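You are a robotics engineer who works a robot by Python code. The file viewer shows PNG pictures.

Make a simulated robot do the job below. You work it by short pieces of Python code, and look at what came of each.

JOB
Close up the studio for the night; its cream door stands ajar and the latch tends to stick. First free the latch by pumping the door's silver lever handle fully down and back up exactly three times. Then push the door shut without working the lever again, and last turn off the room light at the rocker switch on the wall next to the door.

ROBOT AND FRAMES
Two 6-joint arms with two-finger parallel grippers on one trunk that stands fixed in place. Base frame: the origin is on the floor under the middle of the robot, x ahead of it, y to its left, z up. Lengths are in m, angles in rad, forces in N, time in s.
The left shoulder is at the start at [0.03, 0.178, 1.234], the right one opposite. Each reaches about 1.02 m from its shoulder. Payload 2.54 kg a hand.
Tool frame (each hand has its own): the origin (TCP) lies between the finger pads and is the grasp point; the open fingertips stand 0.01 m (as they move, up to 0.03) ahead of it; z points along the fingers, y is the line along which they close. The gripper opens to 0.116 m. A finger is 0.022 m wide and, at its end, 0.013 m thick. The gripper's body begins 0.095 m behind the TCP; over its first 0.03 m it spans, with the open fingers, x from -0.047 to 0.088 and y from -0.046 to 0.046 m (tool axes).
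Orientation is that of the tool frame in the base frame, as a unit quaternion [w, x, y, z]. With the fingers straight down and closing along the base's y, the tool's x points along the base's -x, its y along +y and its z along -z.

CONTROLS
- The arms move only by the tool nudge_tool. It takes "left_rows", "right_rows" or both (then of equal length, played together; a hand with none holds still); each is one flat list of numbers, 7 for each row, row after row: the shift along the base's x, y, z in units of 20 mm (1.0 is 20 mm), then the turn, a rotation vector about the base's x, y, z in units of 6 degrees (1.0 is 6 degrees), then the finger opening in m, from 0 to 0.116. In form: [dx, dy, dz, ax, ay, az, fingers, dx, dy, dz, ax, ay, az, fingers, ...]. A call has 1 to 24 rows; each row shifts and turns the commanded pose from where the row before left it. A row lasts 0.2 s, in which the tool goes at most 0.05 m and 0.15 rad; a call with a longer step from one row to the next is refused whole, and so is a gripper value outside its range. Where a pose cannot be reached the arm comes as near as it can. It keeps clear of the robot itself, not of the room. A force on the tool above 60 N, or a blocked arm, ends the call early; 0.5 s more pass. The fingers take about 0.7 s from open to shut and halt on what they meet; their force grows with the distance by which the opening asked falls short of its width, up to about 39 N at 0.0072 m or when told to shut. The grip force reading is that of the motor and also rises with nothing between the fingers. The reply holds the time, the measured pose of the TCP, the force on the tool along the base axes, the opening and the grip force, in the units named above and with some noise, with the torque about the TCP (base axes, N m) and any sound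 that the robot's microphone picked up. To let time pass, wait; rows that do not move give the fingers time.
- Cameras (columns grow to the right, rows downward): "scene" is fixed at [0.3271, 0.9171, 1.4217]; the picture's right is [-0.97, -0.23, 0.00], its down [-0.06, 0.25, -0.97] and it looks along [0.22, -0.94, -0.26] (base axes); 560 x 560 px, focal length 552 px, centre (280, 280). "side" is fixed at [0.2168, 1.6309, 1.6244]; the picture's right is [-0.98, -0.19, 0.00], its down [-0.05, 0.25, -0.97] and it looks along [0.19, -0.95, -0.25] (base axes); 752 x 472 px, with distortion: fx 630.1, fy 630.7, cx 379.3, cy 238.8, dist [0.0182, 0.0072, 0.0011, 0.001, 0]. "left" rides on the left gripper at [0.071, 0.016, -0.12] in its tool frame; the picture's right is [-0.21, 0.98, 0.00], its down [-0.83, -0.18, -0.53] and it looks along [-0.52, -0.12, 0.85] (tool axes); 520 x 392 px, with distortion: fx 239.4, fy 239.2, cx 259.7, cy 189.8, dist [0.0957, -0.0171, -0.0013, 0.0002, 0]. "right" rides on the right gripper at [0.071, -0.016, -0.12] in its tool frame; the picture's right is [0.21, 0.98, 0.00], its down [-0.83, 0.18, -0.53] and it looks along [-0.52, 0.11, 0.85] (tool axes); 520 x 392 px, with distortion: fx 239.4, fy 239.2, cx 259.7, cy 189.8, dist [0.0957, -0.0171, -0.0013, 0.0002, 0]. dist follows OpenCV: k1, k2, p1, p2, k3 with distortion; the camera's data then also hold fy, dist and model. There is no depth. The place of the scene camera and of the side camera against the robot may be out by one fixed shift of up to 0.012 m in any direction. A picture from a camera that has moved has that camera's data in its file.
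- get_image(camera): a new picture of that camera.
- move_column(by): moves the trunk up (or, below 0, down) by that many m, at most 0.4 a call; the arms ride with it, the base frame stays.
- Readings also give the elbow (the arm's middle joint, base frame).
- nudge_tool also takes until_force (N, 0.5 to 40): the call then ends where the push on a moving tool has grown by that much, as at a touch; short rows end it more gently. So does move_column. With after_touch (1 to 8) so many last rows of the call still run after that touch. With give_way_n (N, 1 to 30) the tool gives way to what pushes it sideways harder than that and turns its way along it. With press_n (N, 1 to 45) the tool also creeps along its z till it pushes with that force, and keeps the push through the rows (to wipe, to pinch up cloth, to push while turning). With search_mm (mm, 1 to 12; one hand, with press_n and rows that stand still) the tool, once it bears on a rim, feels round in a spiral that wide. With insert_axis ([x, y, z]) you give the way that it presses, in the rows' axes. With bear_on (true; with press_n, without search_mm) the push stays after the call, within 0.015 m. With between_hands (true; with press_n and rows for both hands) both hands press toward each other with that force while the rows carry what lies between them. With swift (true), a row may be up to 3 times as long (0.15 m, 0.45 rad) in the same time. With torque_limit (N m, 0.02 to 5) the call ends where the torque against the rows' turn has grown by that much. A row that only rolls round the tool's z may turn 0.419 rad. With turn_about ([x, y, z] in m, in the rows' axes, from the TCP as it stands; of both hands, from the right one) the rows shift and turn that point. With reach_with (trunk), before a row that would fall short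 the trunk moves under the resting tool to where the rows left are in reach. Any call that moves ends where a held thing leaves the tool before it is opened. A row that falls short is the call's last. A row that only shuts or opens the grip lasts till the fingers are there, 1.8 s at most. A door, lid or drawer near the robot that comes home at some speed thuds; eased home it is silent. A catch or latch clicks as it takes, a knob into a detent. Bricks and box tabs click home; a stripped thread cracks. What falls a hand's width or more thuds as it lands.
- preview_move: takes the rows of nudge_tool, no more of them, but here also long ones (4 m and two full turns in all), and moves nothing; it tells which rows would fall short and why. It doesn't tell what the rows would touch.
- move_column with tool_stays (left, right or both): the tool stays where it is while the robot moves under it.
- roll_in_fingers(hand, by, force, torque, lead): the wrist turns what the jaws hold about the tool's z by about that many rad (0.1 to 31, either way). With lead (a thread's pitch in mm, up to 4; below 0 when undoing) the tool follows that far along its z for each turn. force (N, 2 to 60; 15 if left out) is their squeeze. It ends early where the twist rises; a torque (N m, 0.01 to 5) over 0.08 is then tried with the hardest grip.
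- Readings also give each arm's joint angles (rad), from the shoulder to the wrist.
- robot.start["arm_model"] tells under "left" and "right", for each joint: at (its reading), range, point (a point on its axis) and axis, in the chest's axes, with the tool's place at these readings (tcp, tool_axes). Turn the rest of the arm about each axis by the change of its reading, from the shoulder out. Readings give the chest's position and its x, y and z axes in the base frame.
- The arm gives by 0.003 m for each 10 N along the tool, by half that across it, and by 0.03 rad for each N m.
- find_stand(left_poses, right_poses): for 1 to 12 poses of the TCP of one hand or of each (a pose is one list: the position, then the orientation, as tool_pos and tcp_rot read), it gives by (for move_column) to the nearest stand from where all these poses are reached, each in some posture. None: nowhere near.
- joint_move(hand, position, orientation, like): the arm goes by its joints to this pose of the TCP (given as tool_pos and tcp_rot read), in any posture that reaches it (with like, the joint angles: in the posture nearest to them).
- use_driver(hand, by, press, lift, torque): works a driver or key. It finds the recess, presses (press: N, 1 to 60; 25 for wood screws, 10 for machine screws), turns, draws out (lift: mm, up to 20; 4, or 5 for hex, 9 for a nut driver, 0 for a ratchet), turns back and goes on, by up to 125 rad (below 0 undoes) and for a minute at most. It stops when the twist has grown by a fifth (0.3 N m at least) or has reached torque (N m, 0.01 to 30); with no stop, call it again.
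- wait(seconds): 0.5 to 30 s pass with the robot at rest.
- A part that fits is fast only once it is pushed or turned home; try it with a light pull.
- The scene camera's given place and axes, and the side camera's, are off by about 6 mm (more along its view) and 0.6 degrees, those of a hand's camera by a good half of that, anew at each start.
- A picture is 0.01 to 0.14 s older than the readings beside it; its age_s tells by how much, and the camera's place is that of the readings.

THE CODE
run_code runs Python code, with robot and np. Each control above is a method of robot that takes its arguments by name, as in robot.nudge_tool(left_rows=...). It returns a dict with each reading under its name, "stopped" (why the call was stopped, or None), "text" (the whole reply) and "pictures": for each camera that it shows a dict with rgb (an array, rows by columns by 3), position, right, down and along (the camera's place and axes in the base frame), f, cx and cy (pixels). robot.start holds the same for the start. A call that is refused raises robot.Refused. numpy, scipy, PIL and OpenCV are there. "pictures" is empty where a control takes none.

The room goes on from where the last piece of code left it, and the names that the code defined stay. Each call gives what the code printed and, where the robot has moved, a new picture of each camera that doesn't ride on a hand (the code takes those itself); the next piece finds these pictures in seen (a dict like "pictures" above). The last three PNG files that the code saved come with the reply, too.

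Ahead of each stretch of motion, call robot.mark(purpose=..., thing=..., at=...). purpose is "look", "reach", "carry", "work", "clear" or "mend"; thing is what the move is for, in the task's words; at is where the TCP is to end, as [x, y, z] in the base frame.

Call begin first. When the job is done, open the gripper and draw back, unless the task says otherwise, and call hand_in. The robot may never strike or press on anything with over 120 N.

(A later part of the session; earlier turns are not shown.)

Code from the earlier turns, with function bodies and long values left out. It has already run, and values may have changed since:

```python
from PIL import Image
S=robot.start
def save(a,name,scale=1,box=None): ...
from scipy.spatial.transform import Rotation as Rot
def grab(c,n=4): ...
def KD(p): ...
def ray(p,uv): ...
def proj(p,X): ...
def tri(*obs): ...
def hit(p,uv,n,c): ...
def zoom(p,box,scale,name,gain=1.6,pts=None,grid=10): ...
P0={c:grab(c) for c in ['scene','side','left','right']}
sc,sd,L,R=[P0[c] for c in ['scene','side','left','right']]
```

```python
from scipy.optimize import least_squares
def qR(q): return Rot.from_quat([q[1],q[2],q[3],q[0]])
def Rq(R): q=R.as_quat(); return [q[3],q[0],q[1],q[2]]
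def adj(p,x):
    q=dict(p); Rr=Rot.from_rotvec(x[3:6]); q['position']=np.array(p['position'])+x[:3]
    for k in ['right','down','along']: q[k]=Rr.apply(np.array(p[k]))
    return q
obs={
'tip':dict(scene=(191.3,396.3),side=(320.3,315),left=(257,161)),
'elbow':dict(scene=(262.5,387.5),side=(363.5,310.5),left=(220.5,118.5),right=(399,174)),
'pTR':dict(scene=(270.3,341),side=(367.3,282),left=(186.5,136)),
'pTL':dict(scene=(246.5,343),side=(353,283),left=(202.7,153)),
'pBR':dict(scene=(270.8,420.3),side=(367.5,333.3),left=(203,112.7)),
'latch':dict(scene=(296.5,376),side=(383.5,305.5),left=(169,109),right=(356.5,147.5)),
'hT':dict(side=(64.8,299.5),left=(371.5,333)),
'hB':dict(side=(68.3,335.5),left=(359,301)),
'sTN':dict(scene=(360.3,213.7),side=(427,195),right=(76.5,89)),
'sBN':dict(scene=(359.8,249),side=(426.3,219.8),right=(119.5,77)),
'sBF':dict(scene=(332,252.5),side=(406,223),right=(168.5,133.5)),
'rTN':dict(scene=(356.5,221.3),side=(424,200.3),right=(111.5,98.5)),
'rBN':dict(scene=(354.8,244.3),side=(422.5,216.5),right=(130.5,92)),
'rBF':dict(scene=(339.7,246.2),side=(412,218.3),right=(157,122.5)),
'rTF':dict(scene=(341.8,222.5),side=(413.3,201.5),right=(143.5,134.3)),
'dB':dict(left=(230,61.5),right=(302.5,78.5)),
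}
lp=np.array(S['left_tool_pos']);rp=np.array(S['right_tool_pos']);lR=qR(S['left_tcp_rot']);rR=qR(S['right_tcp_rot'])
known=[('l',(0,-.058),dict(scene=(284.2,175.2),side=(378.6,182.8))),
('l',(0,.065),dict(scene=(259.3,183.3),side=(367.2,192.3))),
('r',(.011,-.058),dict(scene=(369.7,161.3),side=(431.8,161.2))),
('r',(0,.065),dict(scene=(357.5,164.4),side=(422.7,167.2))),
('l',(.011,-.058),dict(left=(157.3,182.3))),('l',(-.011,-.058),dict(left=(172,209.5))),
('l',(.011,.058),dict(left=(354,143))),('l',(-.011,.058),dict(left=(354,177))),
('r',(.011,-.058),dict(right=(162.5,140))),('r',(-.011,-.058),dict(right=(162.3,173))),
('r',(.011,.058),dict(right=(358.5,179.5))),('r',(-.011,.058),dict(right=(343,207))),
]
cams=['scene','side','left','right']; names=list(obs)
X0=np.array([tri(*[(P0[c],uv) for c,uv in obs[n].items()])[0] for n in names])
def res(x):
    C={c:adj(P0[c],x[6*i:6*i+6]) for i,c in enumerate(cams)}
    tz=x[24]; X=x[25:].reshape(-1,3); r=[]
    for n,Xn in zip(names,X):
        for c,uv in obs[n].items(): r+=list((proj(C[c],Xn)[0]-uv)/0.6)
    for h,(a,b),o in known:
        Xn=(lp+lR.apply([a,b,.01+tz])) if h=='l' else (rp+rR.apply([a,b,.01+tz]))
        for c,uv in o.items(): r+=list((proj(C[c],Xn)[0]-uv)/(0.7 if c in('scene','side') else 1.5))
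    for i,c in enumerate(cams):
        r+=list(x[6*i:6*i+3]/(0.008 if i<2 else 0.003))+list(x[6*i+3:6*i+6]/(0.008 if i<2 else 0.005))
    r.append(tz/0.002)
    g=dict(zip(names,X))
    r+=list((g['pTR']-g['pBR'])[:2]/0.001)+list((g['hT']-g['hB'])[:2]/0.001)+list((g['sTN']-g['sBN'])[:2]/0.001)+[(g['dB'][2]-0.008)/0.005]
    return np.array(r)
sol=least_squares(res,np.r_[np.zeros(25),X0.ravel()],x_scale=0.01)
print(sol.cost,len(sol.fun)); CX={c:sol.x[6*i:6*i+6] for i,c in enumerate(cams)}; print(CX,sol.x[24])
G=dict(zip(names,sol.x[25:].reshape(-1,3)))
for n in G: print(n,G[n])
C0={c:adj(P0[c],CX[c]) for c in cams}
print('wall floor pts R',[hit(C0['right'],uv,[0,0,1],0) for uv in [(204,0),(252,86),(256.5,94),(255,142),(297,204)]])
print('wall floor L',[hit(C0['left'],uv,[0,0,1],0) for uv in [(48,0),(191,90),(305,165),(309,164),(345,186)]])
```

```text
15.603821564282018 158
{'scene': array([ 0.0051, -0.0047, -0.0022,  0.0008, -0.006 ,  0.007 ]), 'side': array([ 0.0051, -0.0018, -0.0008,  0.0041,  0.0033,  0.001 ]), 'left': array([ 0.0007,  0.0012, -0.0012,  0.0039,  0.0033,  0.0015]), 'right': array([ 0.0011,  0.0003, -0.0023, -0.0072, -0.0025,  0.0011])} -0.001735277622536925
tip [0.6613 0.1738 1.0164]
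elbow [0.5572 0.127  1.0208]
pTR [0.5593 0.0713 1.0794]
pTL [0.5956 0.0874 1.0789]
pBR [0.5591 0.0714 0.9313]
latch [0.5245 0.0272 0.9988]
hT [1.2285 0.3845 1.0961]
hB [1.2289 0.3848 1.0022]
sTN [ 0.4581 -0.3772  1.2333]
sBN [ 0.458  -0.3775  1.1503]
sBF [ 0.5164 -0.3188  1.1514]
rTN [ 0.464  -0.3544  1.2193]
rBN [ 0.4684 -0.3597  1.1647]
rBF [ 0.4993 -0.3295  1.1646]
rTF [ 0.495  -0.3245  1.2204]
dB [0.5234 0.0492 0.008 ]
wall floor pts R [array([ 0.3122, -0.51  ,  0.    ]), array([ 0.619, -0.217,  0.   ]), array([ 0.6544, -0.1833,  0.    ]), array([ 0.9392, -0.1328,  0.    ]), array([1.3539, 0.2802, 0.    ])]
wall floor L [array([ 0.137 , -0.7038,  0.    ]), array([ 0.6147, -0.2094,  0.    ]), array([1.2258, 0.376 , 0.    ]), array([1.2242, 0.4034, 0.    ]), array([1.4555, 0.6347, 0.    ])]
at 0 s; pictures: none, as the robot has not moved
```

```python
H=np.array([1.2287,0.3846,0]); Z=np.array([0,0,1.])
def un(deg):
    a=np.radians(deg); return np.array([np.cos(a),np.sin(a),0]),np.array([-np.sin(a),np.cos(a),0])
u,n=un(24.8)
pc=(G['pTR']+G['pTL'])/2
print('bend',hit(C0['scene'],(226,388.7),n,n@G['elbow']),hit(C0['side'],(342,310.5),n,n@G['elbow']))
print('axis at plate',hit(C0['scene'],(259,374.5),n,n@pc+0.008),hit(C0['side'],(360.8,303.3),n,n@pc+0.008),pc)
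piv=pc+n*(n@(G['elbow']-pc)); piv[2]=1.021
print('piv',piv)
def toolR(deg,roll=0):
    uu,nn=un(deg); R0=Rot.from_matrix(np.array([-uu,-Z,-nn]).T)
    return Rot.from_rotvec(nn*np.radians(roll))*R0
print('down dir check',Rot.from_rotvec(n*0.3).apply(u))
def rows_from(poses,p0,R0):
    rows=[]
    for p,Rr,g in poses:
        rows+=list((p-p0)/0.02)+list((Rr*R0.inv()).as_rotvec()/np.radians(6))+[float(g)]
        p0,R0=p,Rr
    return [float(v) for v in rows]
def ease(N):
    t=np.arange(1,N+1)/N; return 0.5-0.5*np.cos(np.pi*t)
def bez(P,s):
    P=[np.array(p,float) for p in P]
    while len(P)>1: P=[(1-s)*a+s*b for a,b in zip(P[:-1],P[1:])]
    return P[0]
def path(P,R0,R1,g0,g1,N):
    rv=(R1*R0.inv()).as_rotvec()
    return [(bez(P,s),Rot.from_rotvec(rv*s)*R0,g0+(g1-g0)*s) for s in ease(N)]
grip=piv+u*0.083; grip[2]=1.021
pre=grip+n*0.065
Rg=toolR(24.8,7)
rows=rows_from(path([lp,pre],lR,Rg,0.06,0.06,18),lp,lR)
print(robot.preview_move(left_rows=rows)['text'])
u2,n2=un(45)
seq=[(pre,Rg,.06),(grip,Rg,.06),(piv+Rot.from_rotvec(n*0.9).apply(grip-piv),toolR(24.8,59),.06),(grip,Rg,.06),(pre,Rg,.06),
 (H-0.72*u+0.03*n+Z*1.15,toolR(24.8),0),(H-0.72*u2+0.02*n2+Z*1.15,toolR(45),0),(H-0.72*u2+0.09*n2+Z*1.15,toolR(45),0),(np.array([.48,-.34,1.21])+0.07*n2,toolR(45),0),(np.array([.48,-.34,1.21])+0.02*n2,toolR(45),0)]
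print(robot.preview_move(left_rows=rows_from(seq,lp,lR))['text'])
print(grip,pre)
```

```text
bend [0.6111 0.1519 1.0246] [0.6094 0.1511 1.0247]
axis at plate [0.575  0.087  1.0238] [0.5743 0.0867 1.0232] [0.5774 0.0793 1.0791]
piv [0.5557 0.1263 1.021 ]
down dir check [ 0.8672  0.4007 -0.2955]
every row is in reach
left hand would fall short: row 3, 4, 9 (row 3: joint 3 at its end (1 is at the shoulder); short by 0.031 m and 0.384 rad; another posture of the arm reaches the last pose; with reach_with the robot looks for a place from which the rows are in reach)
[0.6311 0.1611 1.021 ] [0.6038 0.2201 1.021 ]
at 0 s; pictures: scene, side
```

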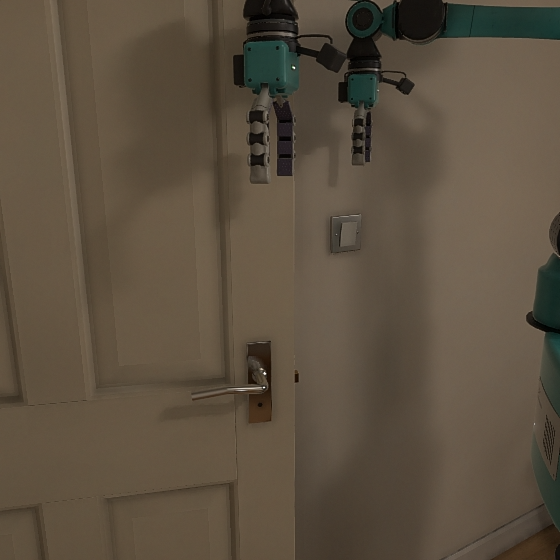

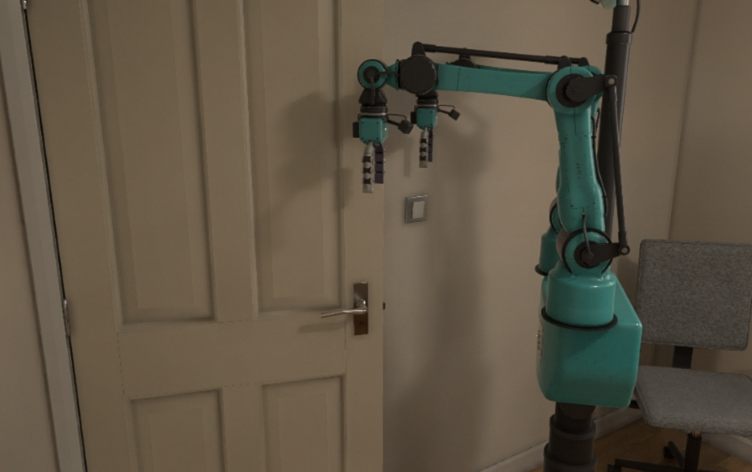

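```python
def ik(p,Rr,side=1,dz=0):
    sh=np.array([0.03,0.178*side,1.235+dz]); M=Rr.as_matrix(); w=p-0.245*M[:,2]; d=w-sh
    az=np.arctan2(d[1],d[0]); h=np.hypot(d[0],d[1]); D=np.linalg.norm(d); el=np.arctan2(d[2],h)
    a,b=0.3536,0.426
    q2=np.pi/2-(el+np.arccos((a*a+D*D-b*b)/(2*a*D))); f=el-np.arccos((b*b+D*D-a*a)/(2*b*D))
    q3=np.pi/2-f-0.02; fa=f-0.075
    ax=np.array([np.cos(az)*np.cos(fa),np.sin(az)*np.cos(fa),np.sin(fa)])
    q5=np.arccos(ax@M[:,2]); y5=np.cross(ax,M[:,2]); y5/=np.linalg.norm(y5); y0=np.array([-np.sin(az),np.cos(az),0])
    q4=np.arctan2(np.cross(y0,y5)@-ax,y0@y5); q6=np.arctan2(np.cross(y5,M[:,1])@-M[:,2],y5@M[:,1])
    return np.array([az,q2,q3,q4,q5,q6,q3-q2])
print(ik(lp,lR))
for s in seq: print(ik(s[0],s[1]))
def lev(th,roll0=7): return (piv+Rot.from_rotvec(n*np.radians(th)).apply(grip-piv),toolR(24.8,roll0+th),.06)
seq2=[(pre,Rg,.06),(grip,Rg,.06)]+[lev(t) for t in range(5,66,5)]
print(robot.preview_move(left_rows=rows_from(seq2,lp,lR))['text'])
print(robot.find_stand(left_poses=[list(map(float,list(s[0])+Rq(s[1]))) for s in seq])['text'])
```

```text
[ 0.0613  0.1748  1.4792  0.      1.5674 -0.0613  1.3043]
[ 0.5116  1.1308  2.5781  1.5005  1.6063 -0.9813  1.4472]
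[ 0.3911  1.129   2.5806  1.6081  1.5521 -0.983   1.4516]
[ 0.3885  1.2521  2.7064  1.6126  1.556  -0.2011  1.4542]
[ 0.3911  1.129   2.5806  1.6081  1.5521 -0.983   1.4516]
[ 0.5116  1.1308  2.5781  1.5005  1.6063 -0.9813  1.4472]
[ 0.3446  0.6903  2.5473  1.6483  1.5286 -1.0731  1.857 ]
[-0.2254  0.7891  2.4524  2.4938  1.0766 -1.2262  1.6633]
[-0.144   0.6916  2.5459  2.4364  1.176  -1.2544  1.8543]
[-0.9148  0.3867  2.5253 -2.9926  1.0543 -1.6448  2.1386]
[-0.8995  0.4809  2.4691 -3.0056  0.9975 -1.6449  1.9882]
left hand would fall short: row 10, 11, 12, 13, 14, 15 (row 10: joint 3 at its end (1 is at the shoulder); short by 0.006 m and 0.052 rad; the last pose is in reach with the trunk moved by -0.15 m; with reach_with the robot looks for a place from which the rows are in reach)
by: -0.1
at 0 s; pictures: scene, side
```

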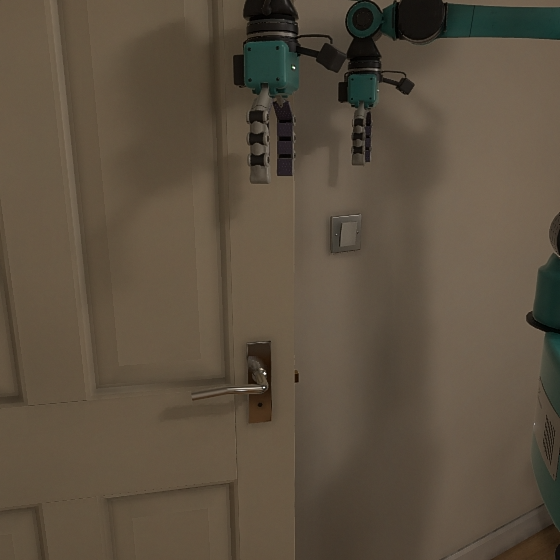

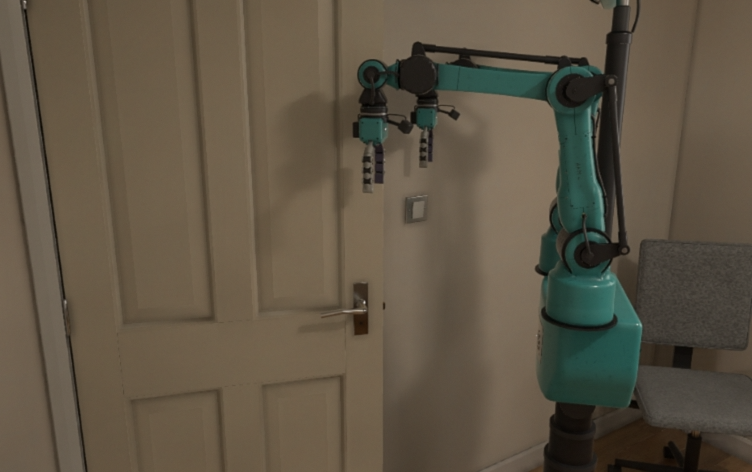

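```python
print(robot.find_stand(left_poses=[list(map(float,list(s[0])+Rq(s[1]))) for s in [lev(0),lev(60)]])['text'])
def st(r,h='left'): return np.array(r[h+'_tool_pos']),qR(r[h+'_tcp_rot'])
def fl(v): return [float(x) for x in v]
piv[2]=1.022; grip=piv+u*0.083; grip[2]=1.021; pre=grip+n*0.065
robot.mark(purpose='reach',thing="the door's silver lever handle",at=fl(grip))
r=robot.move_column(by=-0.13); print(r['text'])
p,Rr=st(r)
rows=rows_from(path([p,pre],Rr,Rg,0.11,0.055,17),p,Rr)
pv=robot.preview_move(left_rows=rows_from(seq2,p,Rr))['text']; print(pv)
r=robot.nudge_tool(left_rows=rows); print(r['text'])
def handadj(p,c,Rtool):
    R0=lR if c=='left' else rR; D=Rtool*R0.inv()
    return adj(p,np.r_[D.apply(CX[c][:3]),D.apply(CX[c][3:])])
L1=handadj(grab('left'),'left',st(r)[1]); R1=handadj(grab('right'),'right',st(r,'right')[1])
zoom(L1,(0,0,520,392),2,'a.png',grid=50,pts=proj(L1,[G[k] for k in ['tip','elbow','pTR','pTL','pBR']]+[grip]))
zoom(R1,(0,0,520,392),2,'b.png',grid=50,pts=proj(R1,[G[k] for k in ['latch','rTN','rTF','rBN','rBF']]))
```

```text
by: -0.2
clock: 2.2
left_tool_pos: [0.516, 0.2083, 1.2388]
left_tcp_rot: [-0.001, 0.0, 1.0, 0.0]
left_ft_force: [-0.8, -0.2, -0.2]
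left_ft_torque: [0.0, -0.04, -0.01]
left_finger_gap: 0.1163
left_gripper_force: 0.0
left_joint angles: [0.061, 0.166, 0.0, 1.47, 0.0, 1.569, -0.061]
left_elbow: [0.0898, 0.1815, 1.451]
right_tool_pos: [0.4429, -0.1993, 1.24]
right_tcp_rot: [-0.001, 0.0, 1.0, 0.0]
right_ft_force: [0.8, -0.5, -0.4]
right_ft_torque: [-0.04, 0.0, 0.02]
right_finger_gap: 0.1159
right_gripper_force: 0.1
right_joint angles: [0.052, -0.04, 0.0, 1.484, 0.0, 1.571, -0.052]
right_elbow: [0.018, -0.1802, 1.4562]
trunk travel left (down, up): [-0.152, 0.388]
chest position: [0.0023, 0.0016, 1.1037]
chest axes: [[1.0, 0.0, -0.0022], [0.0, 1.0, 0.0], [0.0022, 0.0, 1.0]]
every row is in reach
Traceback (most recent call last):
  File "code9", line 11, in <module>
    r=robot.nudge_tool(left_rows=rows); print(r['text'])
Refused: row 9 steps farther than a row can; nothing moved
at 2 s; pictures: scene, side
```

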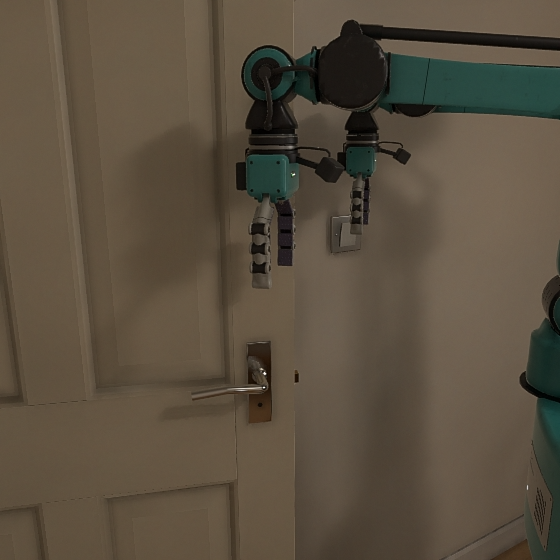

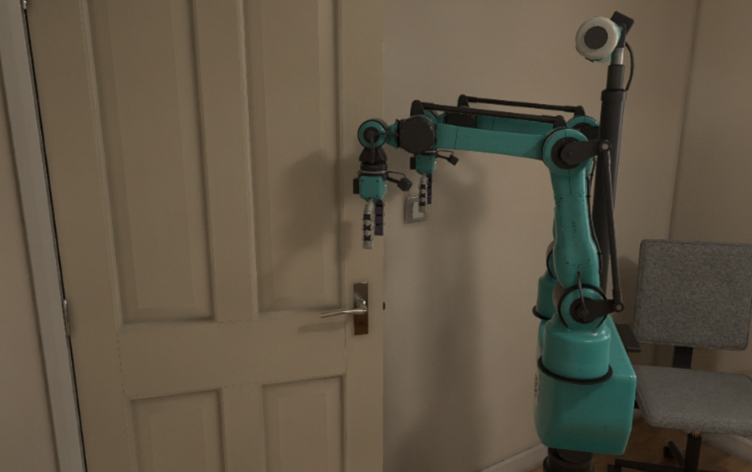

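```python
rows=rows_from(path([p,pre],Rr,Rg,0.11,0.055,18),p,Rr)
r=robot.nudge_tool(left_rows=rows); print(r['text'])
def handadj(p,c,Rtool):
    R0=lR if c=='left' else rR; D=Rtool*R0.inv()
    return adj(p,np.r_[D.apply(CX[c][:3]),D.apply(CX[c][3:])])
L1=handadj(grab('left'),'left',st(r)[1]); R1=handadj(grab('right'),'right',st(r,'right')[1])
zoom(L1,(0,0,520,392),2,'a.png',grid=50,pts=proj(L1,[G[k] for k in ['tip','elbow','pTR','pTL','pBR']]+[grip]))
zoom(R1,(0,0,520,392),2,'b.png',grid=50,pts=proj(R1,[G[k] for k in ['latch','rTN','rTF','rBN','rBF']]))
zoom(L1,(130,40,330,260),5,'c.png',pts=proj(L1,[G[k] for k in ['tip','elbow','pTR','pTL','pBR']]+[grip]))
print(pre,Rq(Rg))
```

```text
clock: 7.2
left_tool_pos: [0.6023, 0.2188, 1.0226]
left_tcp_rot: [-0.11, 0.194, -0.681, 0.698]
left_ft_force: [-0.4, -0.2, -0.4]
left_ft_torque: [0.05, -0.01, -0.01]
left_finger_gap: 0.0555
left_gripper_force: 0.0
left_joint angles: [0.511, 0.934, 0.0, 2.662, 1.571, 1.648, 0.119]
left_elbow: [0.2791, 0.3194, 1.3131]
right_tool_pos: [0.4441, -0.2002, 1.2389]
right_tcp_rot: [-0.001, 0.0, 1.0, 0.0]
right_ft_force: [-0.9, 0.8, -0.3]
right_ft_torque: [-0.01, 0.01, 0.03]
right_finger_gap: 0.1159
right_gripper_force: 0.2
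right_joint angles: [0.054, -0.04, 0.0, 1.484, 0.0, 1.571, -0.054]
right_elbow: [0.018, -0.1802, 1.4562]
left joints allow a turn about the tool's z of: [3.142, -2.793]
trunk travel left (down, up): [-0.152, 0.388]
chest position: [0.0029, 0.0, 1.1028]
chest axes: [[1.0, 0.0, -0.0026], [0.0, 1.0, -0.0007], [0.0026, 0.0007, 1.0]]
[0.6038 0.2201 1.021 ] [np.float64(0.1093967632723442), np.float64(-0.19371842130598738), np.float64(0.6800538017294779), np.float64(-0.6985931206256863)]
at 7 s; pictures: scene, side, a.png, b.png, c.png
```

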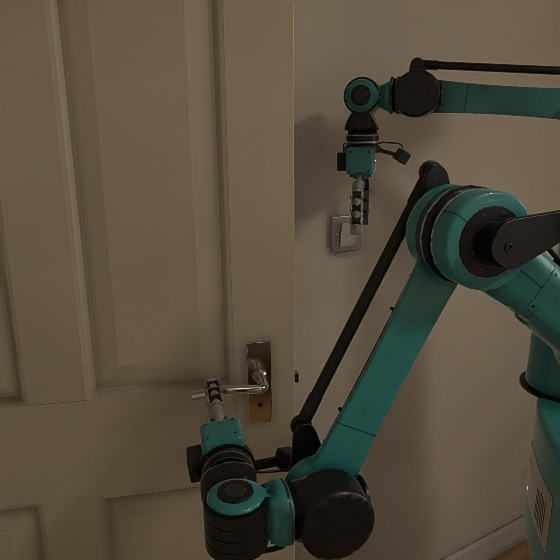

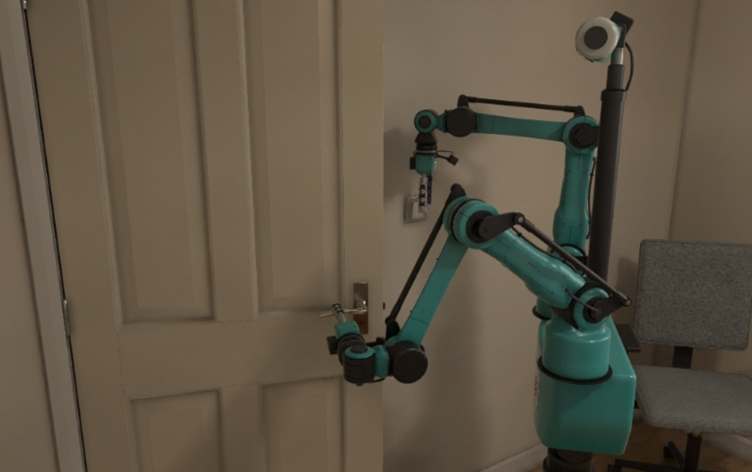

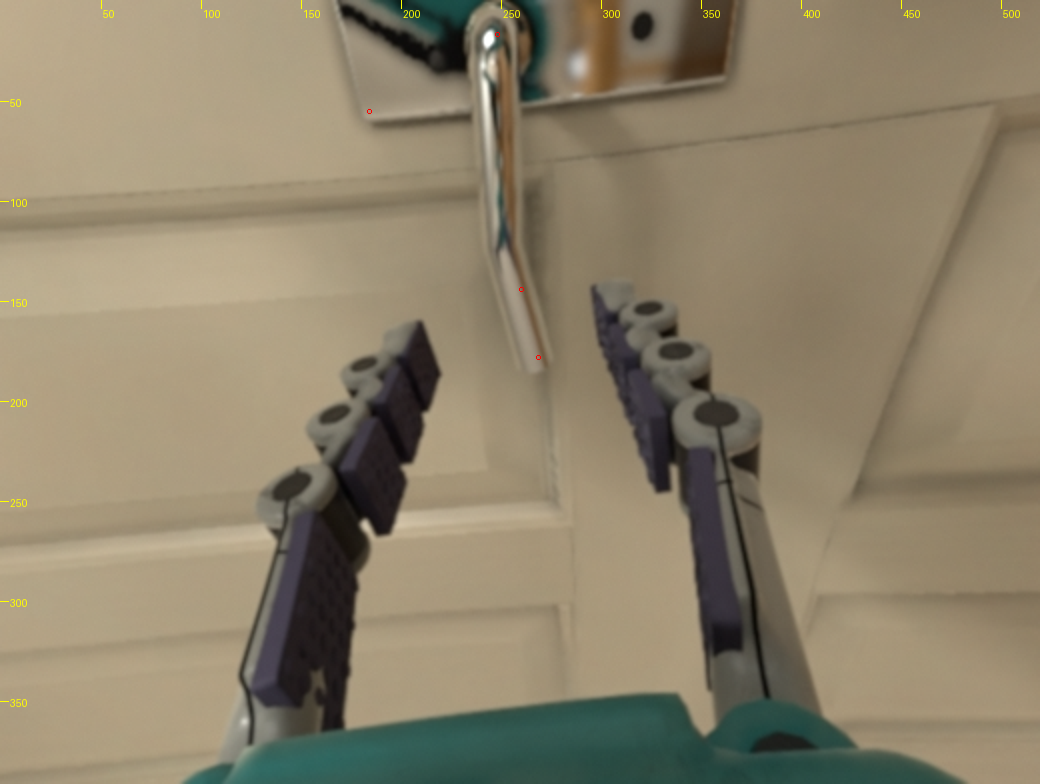

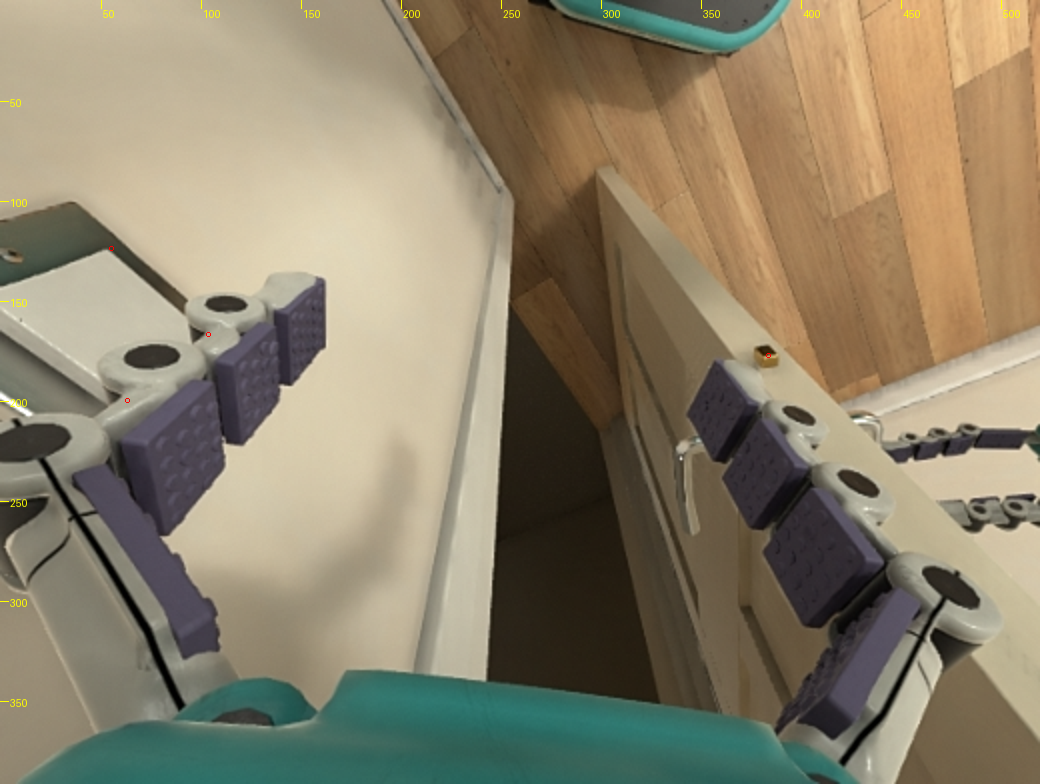

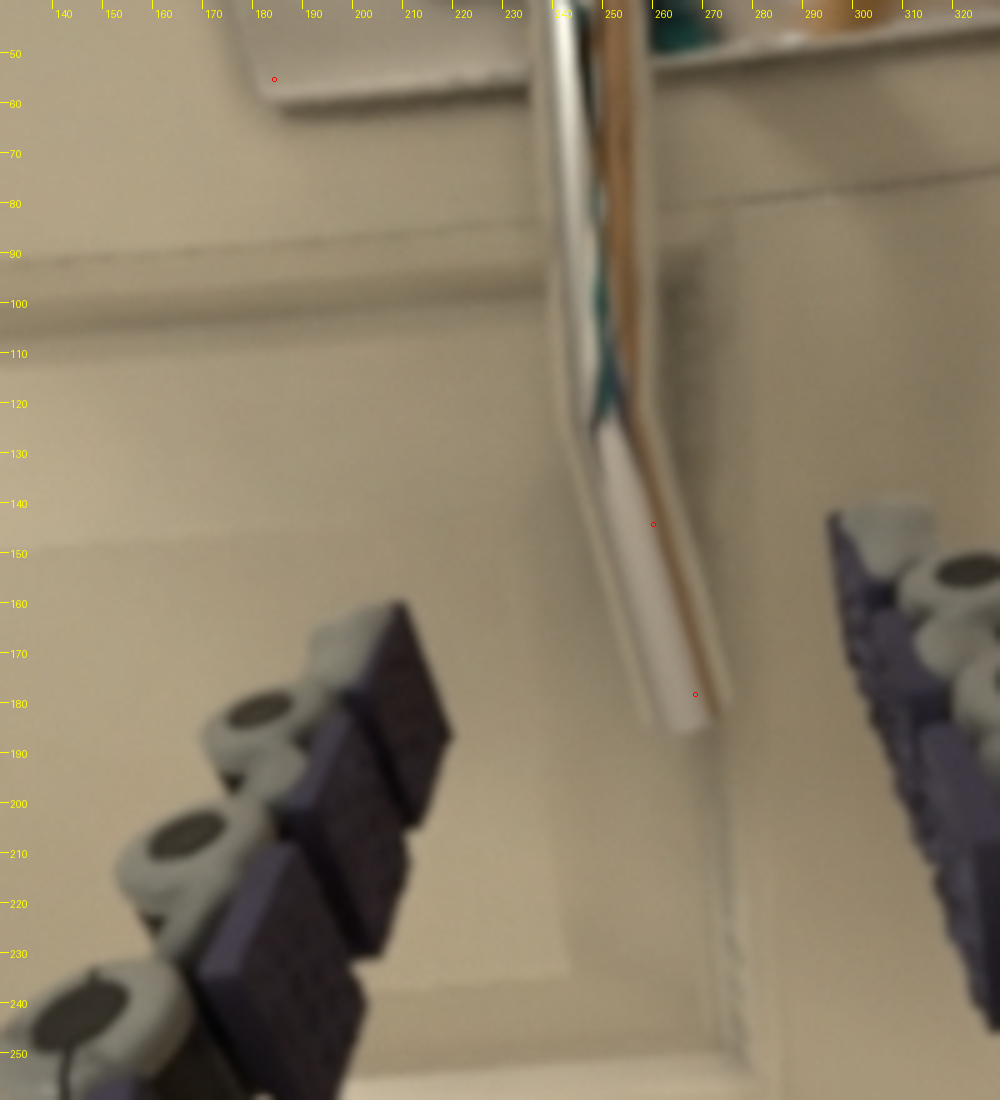

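```python
def loc(X): d=X-piv; return np.array([d@u,d@n,X[2]])
for nm,uv,uv0 in [('tip',(267.3,181.5),(257,161)),('elbow',(246.8,17),(220.5,118.5)),('pTL',(182,58.5),(202.7,153))]:
    X,e=tri((L1,uv),(C0['left'],uv0)); print(nm,loc(X),loc(G[nm]),e)
for uv in [(267.3,181.5),(250.5,122),(256.8,145),(247.5,60),(246.8,17)]: print(uv,loc(hit(L1,uv,n,n@piv)))
for uv in [(182,58.5),(362,38),(321,12.5)]: print(uv,loc(hit(L1,uv,n,n@pc)))
print('collar',loc(hit(L1,(248.5,20),n,n@pc+0.005)))
zoom(L1,(200,0,340,70),7,'a.png')
```

```text
tip [0.1163 0.     1.0175] [ 0.1157 -0.0011  1.0164] [array([ 0.2, -1.9]), array([0.7, 0.3])]
elbow [ 0.0011 -0.0012  1.0217] [ 0.0017 -0.      1.0208] [array([ 0. , -1.2]), array([0.2, 0.3])]
pTL [ 0.0207 -0.0511  1.0811] [ 0.0199 -0.052   1.0789] [array([-0.2, -1.6]), array([0.5, 0.5])]
(267.3, 181.5) [0.1182 0.     1.0178]
(250.5, 122) [0.0643 0.     1.0267]
(256.8, 145) [0.0832 0.     1.0238]
(247.5, 60) [ 0.0237 -0.      1.024 ]
(246.8, 17) [0.0017 0.     1.0217]
(182, 58.5) [ 0.0219 -0.0517  1.0815]
(362, 38) [ 0.0222 -0.0517  0.9324]
(321, 12.5) [ 0.0023 -0.0517  0.9662]
collar [ 0.0013 -0.0467  1.0222]
at 7 s; pictures: a.png
```

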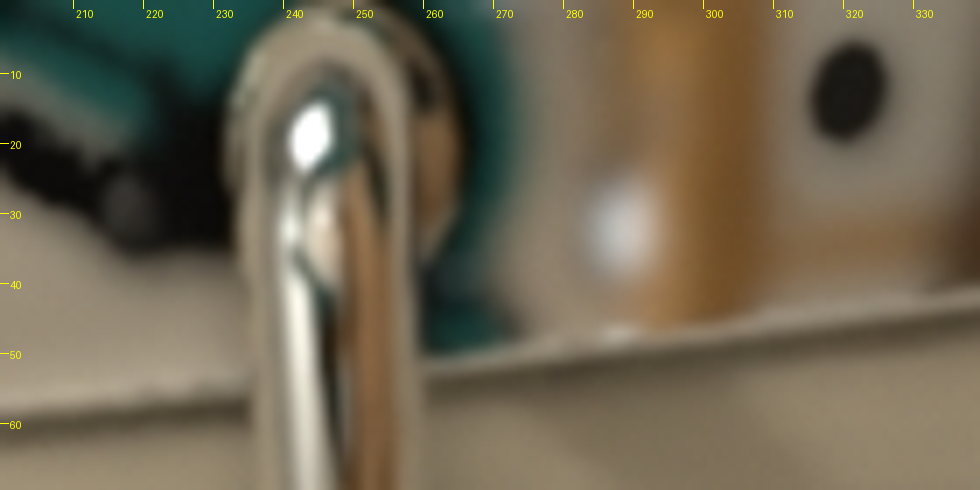

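```python
p,Rr=st(r); M=Rr.as_matrix()
for uv in [(209.5,159.5),(220,187),(214,204.5),(206,231)]:
    X=hit(L1,uv,M[:,1],M[:,1]@p-0.0277); print(Rr.inv().apply(X-p))
print('dia',np.linalg.norm(hit(L1,(247,147),n,n@piv)-hit(L1,(266.5,142.5),n,n@piv)))
```

```text
[ 0.0136 -0.0277  0.0159]
[-0.0074 -0.0277  0.0169]
[-0.006  -0.0277 -0.0053]
[-0.0054 -0.0277 -0.0289]
dia 0.016334584521026676
at 7 s; pictures: none, as the robot has not moved
```

```python
piv=piv+u*0.0015-n*0.0005
grip=piv+u*0.084+n*0.005; grip[2]=1.0233
Rg=toolR(24.8,9)
robot.mark(purpose='reach',thing="the door's silver lever handle",at=fl(grip))
cp,cR=pre,toolR(24.8,7)
ps=path([p,grip],Rr,Rg,0.055,0.04,7)
ps+=[(grip,Rg,0.025),(grip,Rg,0.0)]
r=robot.nudge_tool(left_rows=rows_from(ps,p,Rr))
def rep(r):
    p,Rr=st(r); F=np.array(r['left_ft_force']);T=np.array(r['left_ft_torque'])
    d=p-piv
    print('t',r['clock'],'loc',loc(p),'ang',round(np.degrees(np.arctan2(-d[2],d@u)),1),'r',round(np.hypot(d[2],d@u),4),'roll',round(np.degrees((Rr*Rg.inv()).as_rotvec()@n),1),'F',np.round([F@u,F@n,F[2]],1),'T',np.round([T@u,T@n,T[2]],2),'Tpiv',round((T+np.cross(d,F))@n,2),'gap',r['left_finger_gap'],r['left_gripper_force'],r['stopped'],[l for l in r['text'].split('\n') if 'sound' in l.lower() or 'hear' in l.lower()])
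print(r['text']); rep(r)
L2=handadj(grab('left'),'left',st(r)[1]); R2=grab('right')
zoom(L2,(0,0,520,392),2,'a.png',grid=50)
zoom(R2,(310,140,470,300),5,'b.png')
```

```text
clock: 10.0
left_tool_pos: [0.6305, 0.1658, 1.0202]
left_tcp_rot: [-0.096, 0.204, -0.678, 0.7]
left_ft_force: [-2.4, -1.3, -4.1]
left_mean force: [-1.74, -0.48, -2.24]
left_ft_torque: [0.11, 0.06, 0.0]
left_finger_gap: 0.0149
left_gripper_force: 38.6
left_joint angles: [0.401, 0.937, 0.0, 2.656, 1.569, 1.543, 0.154]
left_elbow: [0.2939, 0.2881, 1.3115]
right_tool_pos: [0.4445, -0.2004, 1.2388]
right_tcp_rot: [-0.001, 0.0, 1.0, 0.0]
right_ft_force: [0.3, 0.2, 0.6]
right_mean force: [0.31, -0.06, 0.11]
right_ft_torque: [0.01, -0.01, 0.0]
right_finger_gap: 0.1159
right_gripper_force: 0.0
right_joint angles: [0.054, -0.042, 0.0, 1.482, 0.0, 1.569, -0.054]
right_elbow: [0.0142, -0.1766, 1.459]
left joints allow a turn about the tool's z of: [3.142, -2.793]
trunk travel left (down, up): [-0.152, 0.388]
chest position: [0.0045, 0.0009, 1.1023]
chest axes: [[1.0, 0.0, -0.0032], [0.0, 1.0, -0.0005], [0.0032, 0.0005, 1.0]]
t 10.0 loc [0.0829 0.005  1.0202] ang 1.2 r 0.083 roll -0.1 F [-2.7 -0.2 -4.1] T [0.13 0.01 0.  ] Tpiv 0.35 gap 0.0149 38.6 None []
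at 10 s; pictures: scene, side, a.png, b.png
```

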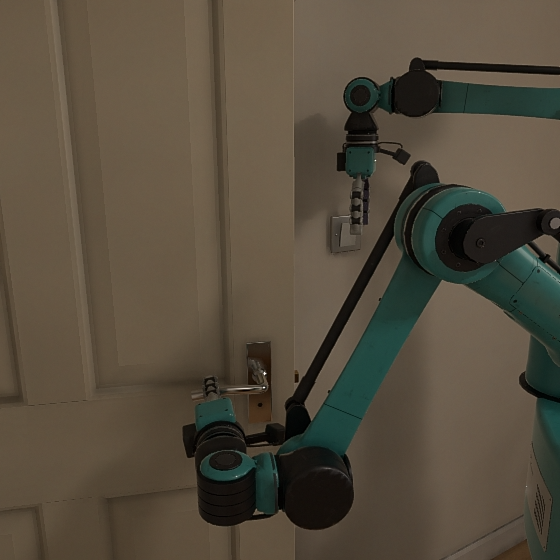

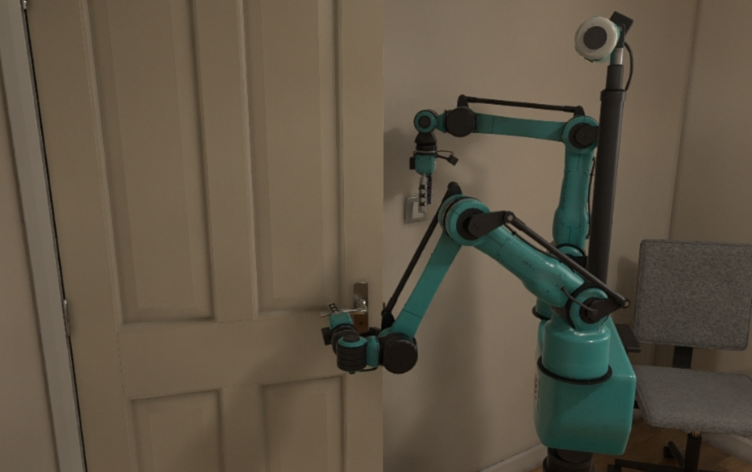

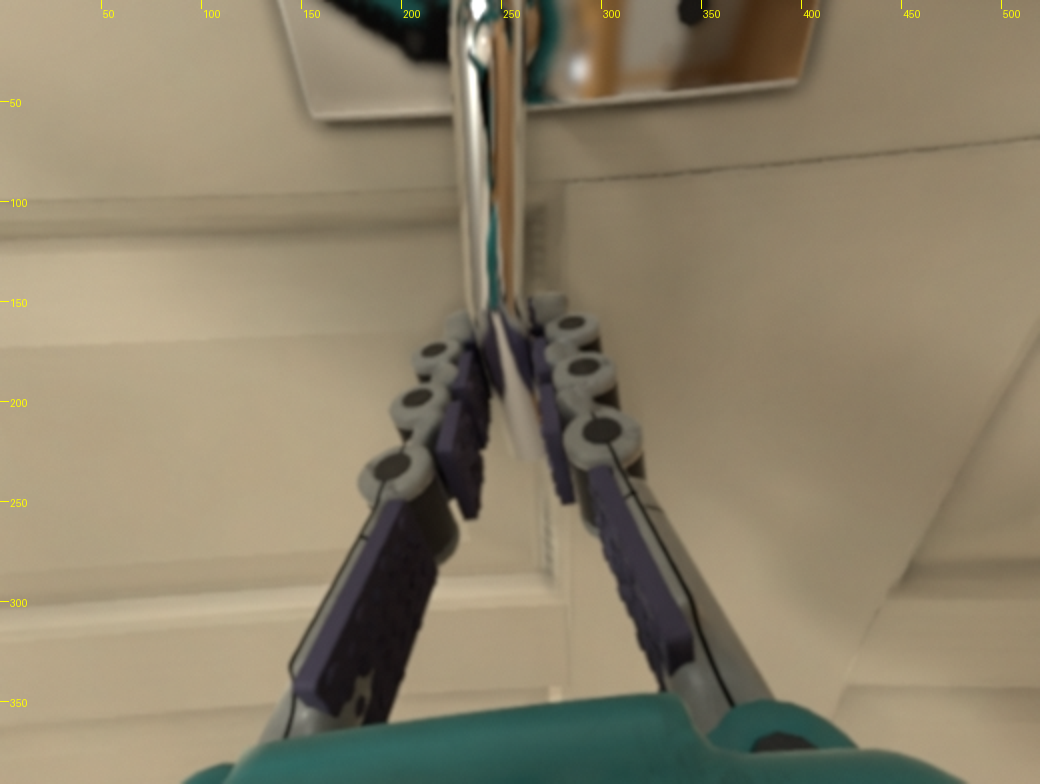

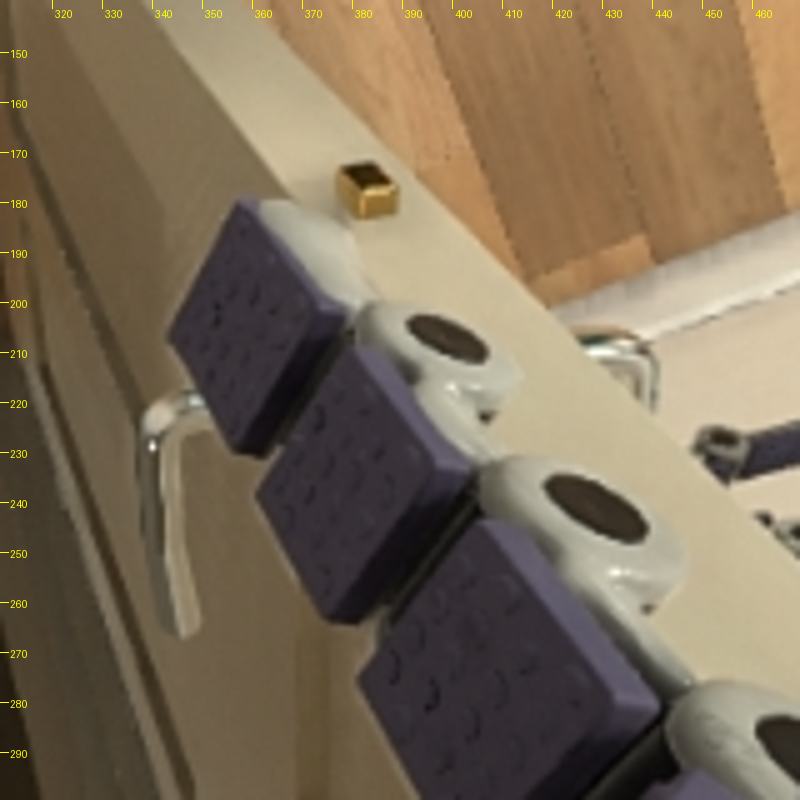

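```python
arm=u*0.084+Z*0.0013
def levpose(th): 
    Q=Rot.from_rotvec(n*np.radians(th)); return (piv+n*0.005+Q.apply(arm),Q*Rg,0.0)
def levrows(th0,ths):
    a=levpose(th0); return rows_from([levpose(t) for t in ths],a[0],a[1])
def look():
    a=grab('scene',2); b=grab('right',2); c=grab('left',2)
    zoom(a,(170,320,320,470),4,'t1.png'); zoom(b,(310,140,460,290),4,'t2.png'); zoom(c,(110,0,410,300),2,'t3.png',grid=50)
    import os
    im=Image.new('RGB',(1800,600))
    for i in range(3): im.paste(Image.open(f't{i+1}.png'),(600*i,0)); os.remove(f't{i+1}.png')
    return im
robot.mark(purpose='work',thing="the door's silver lever handle",at=fl(levpose(40)[0]))
r=robot.nudge_tool(left_rows=levrows(0,[2,5,8,11,14,17,20,23,25]),until_force=30); rep(r)
look().save('a.png')
```

```text
t 12.2 loc [0.0767 0.0059 0.9882] ang 23.8 r 0.0838 roll 24.1 F [-0.1  1.6  0. ] T [-0.03 -0.43  0.  ] Tpiv -0.42 gap 0.0149 38.9 None []
at 12 s; pictures: scene, side, a.png
```

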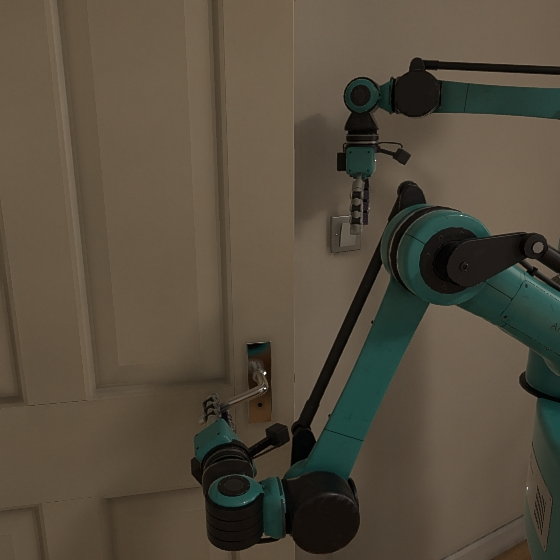

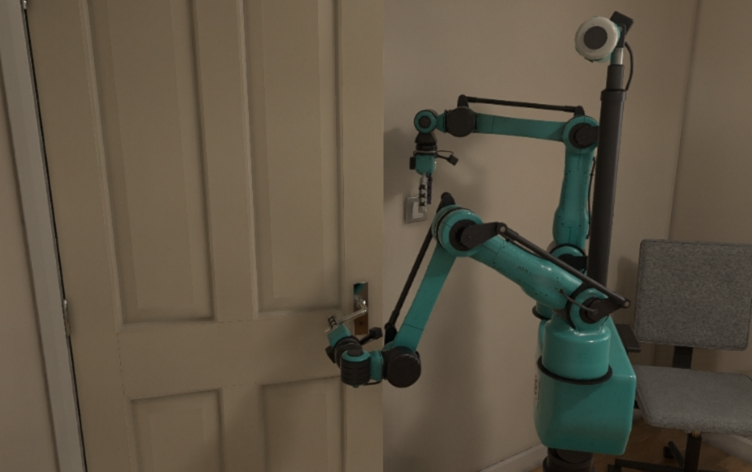

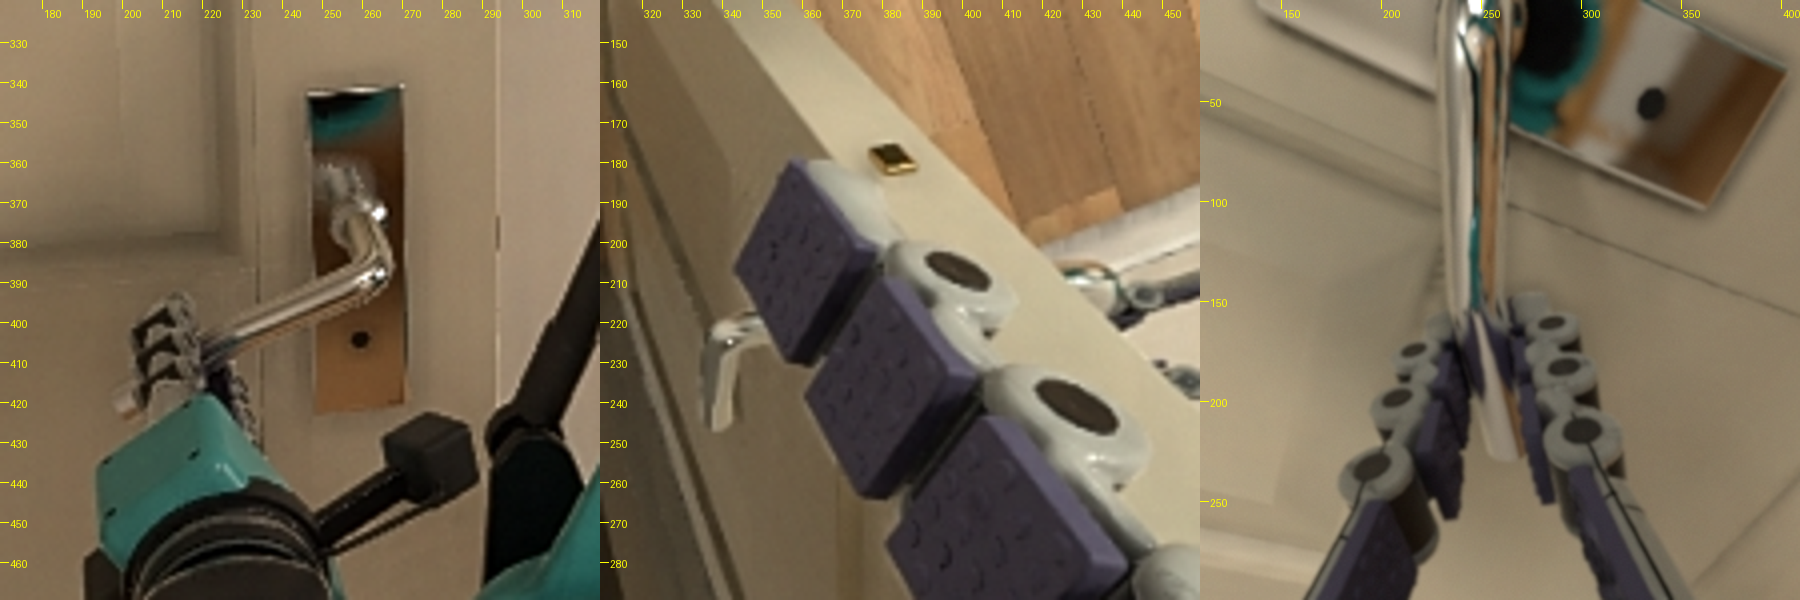

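```python
r=robot.nudge_tool(left_rows=levrows(25,list(25+1.5*np.arange(1,23))),until_force=11); rep(r); print(r['text'])
look().save('a.png')
```

```text
t 15.5 loc [0.0636 0.0051 0.9663] ang 41.2 r 0.0845 roll 41.0 F [1.1 0.  0.4] T [-0.   -0.22  0.08] Tpiv -0.31 gap 0.0149 38.9 stopped in row 14 (left hand): the force on the tool changed by as much as was asked; the commanded pose now lies on the row's line, as far along as the tool got []
clock: 15.5
left_tool_pos: [0.6129, 0.1577, 0.9663]
left_tcp_rot: [0.15, 0.432, -0.556, 0.694]
left_ft_force: [1.0, 0.5, 0.4]
left_ft_torque: [0.09, -0.2, 0.08]
left_finger_gap: 0.0149
left_gripper_force: 38.9
left_joint angles: [0.4, 1.061, 0.0, 2.81, 1.58, 1.524, 0.869]
left_elbow: [0.314, 0.2984, 1.2783]
right_tool_pos: [0.4441, -0.2004, 1.2388]
right_tcp_rot: [-0.001, 0.0, 1.0, 0.0]
right_ft_force: [0.0, 0.0, 0.6]
right_ft_torque: [0.02, 0.01, -0.01]
right_finger_gap: 0.1159
right_gripper_force: 0.0
right_joint angles: [0.054, -0.042, 0.0, 1.484, 0.0, 1.571, -0.054]
right_elbow: [0.0159, -0.1767, 1.4563]
left joints allow a turn about the tool's z of: [3.84, -2.094]
trunk travel left (down, up): [-0.152, 0.388]
chest position: [0.0041, 0.0009, 1.1024]
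chest axes: [[1.0, 0.0, -0.0028], [0.0, 1.0, -0.0005], [0.0028, 0.0005, 1.0]]
stopped in row 14 (left hand): the force on the tool changed by as much as was asked; the commanded pose now lies on the row's line, as far along as the tool got
at 16 s; pictures: scene, side, a.png
```

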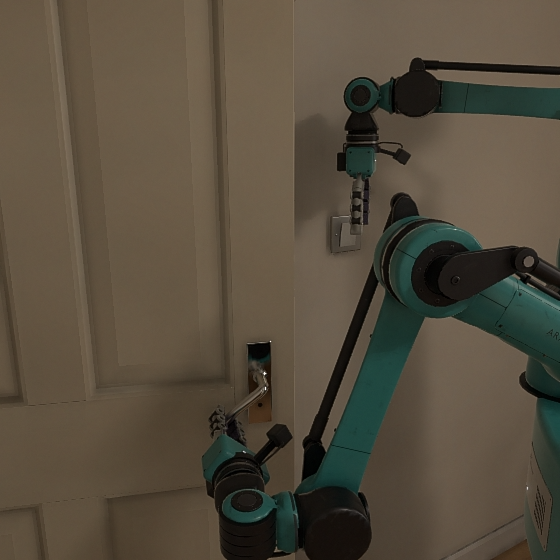

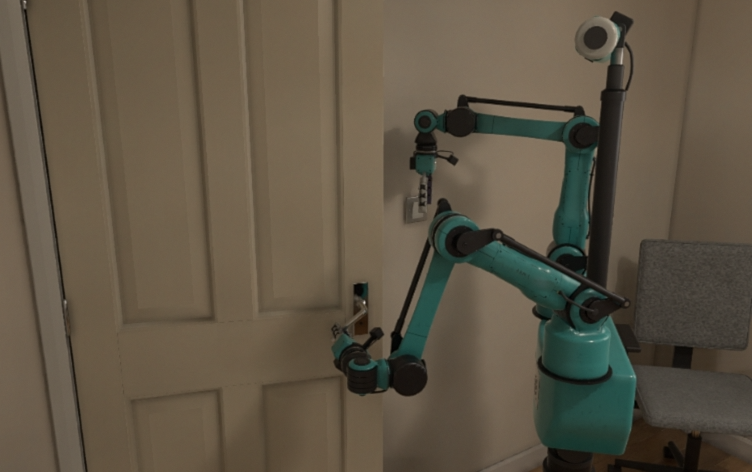

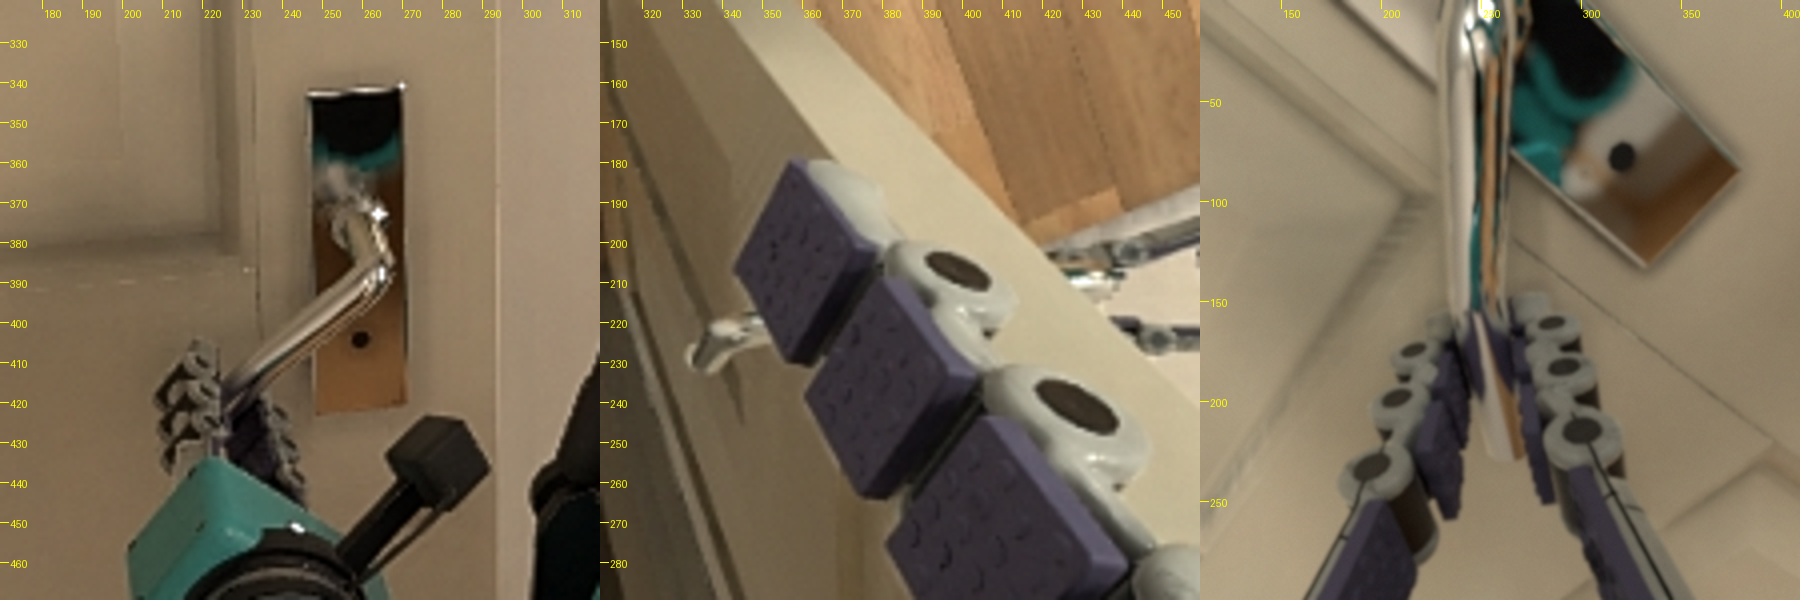

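```python
robot.mark(purpose='work',thing="the door's silver lever handle",at=fl(levpose(0)[0]))
r=robot.nudge_tool(left_rows=levrows(41.7,list(41.7+(0.2-41.7)*ease(8)))); rep(r)
look().save('a.png')
```

```text
t 17.5 loc [0.0831 0.0053 1.0211] ang 0.6 r 0.0831 roll 0.1 F [-7.6  1.2 -0.7] T [-0.    0.28 -0.01] Tpiv 0.34 gap 0.0149 38.8 None ['heard: thud']
at 17 s; pictures: scene, side, a.png
```

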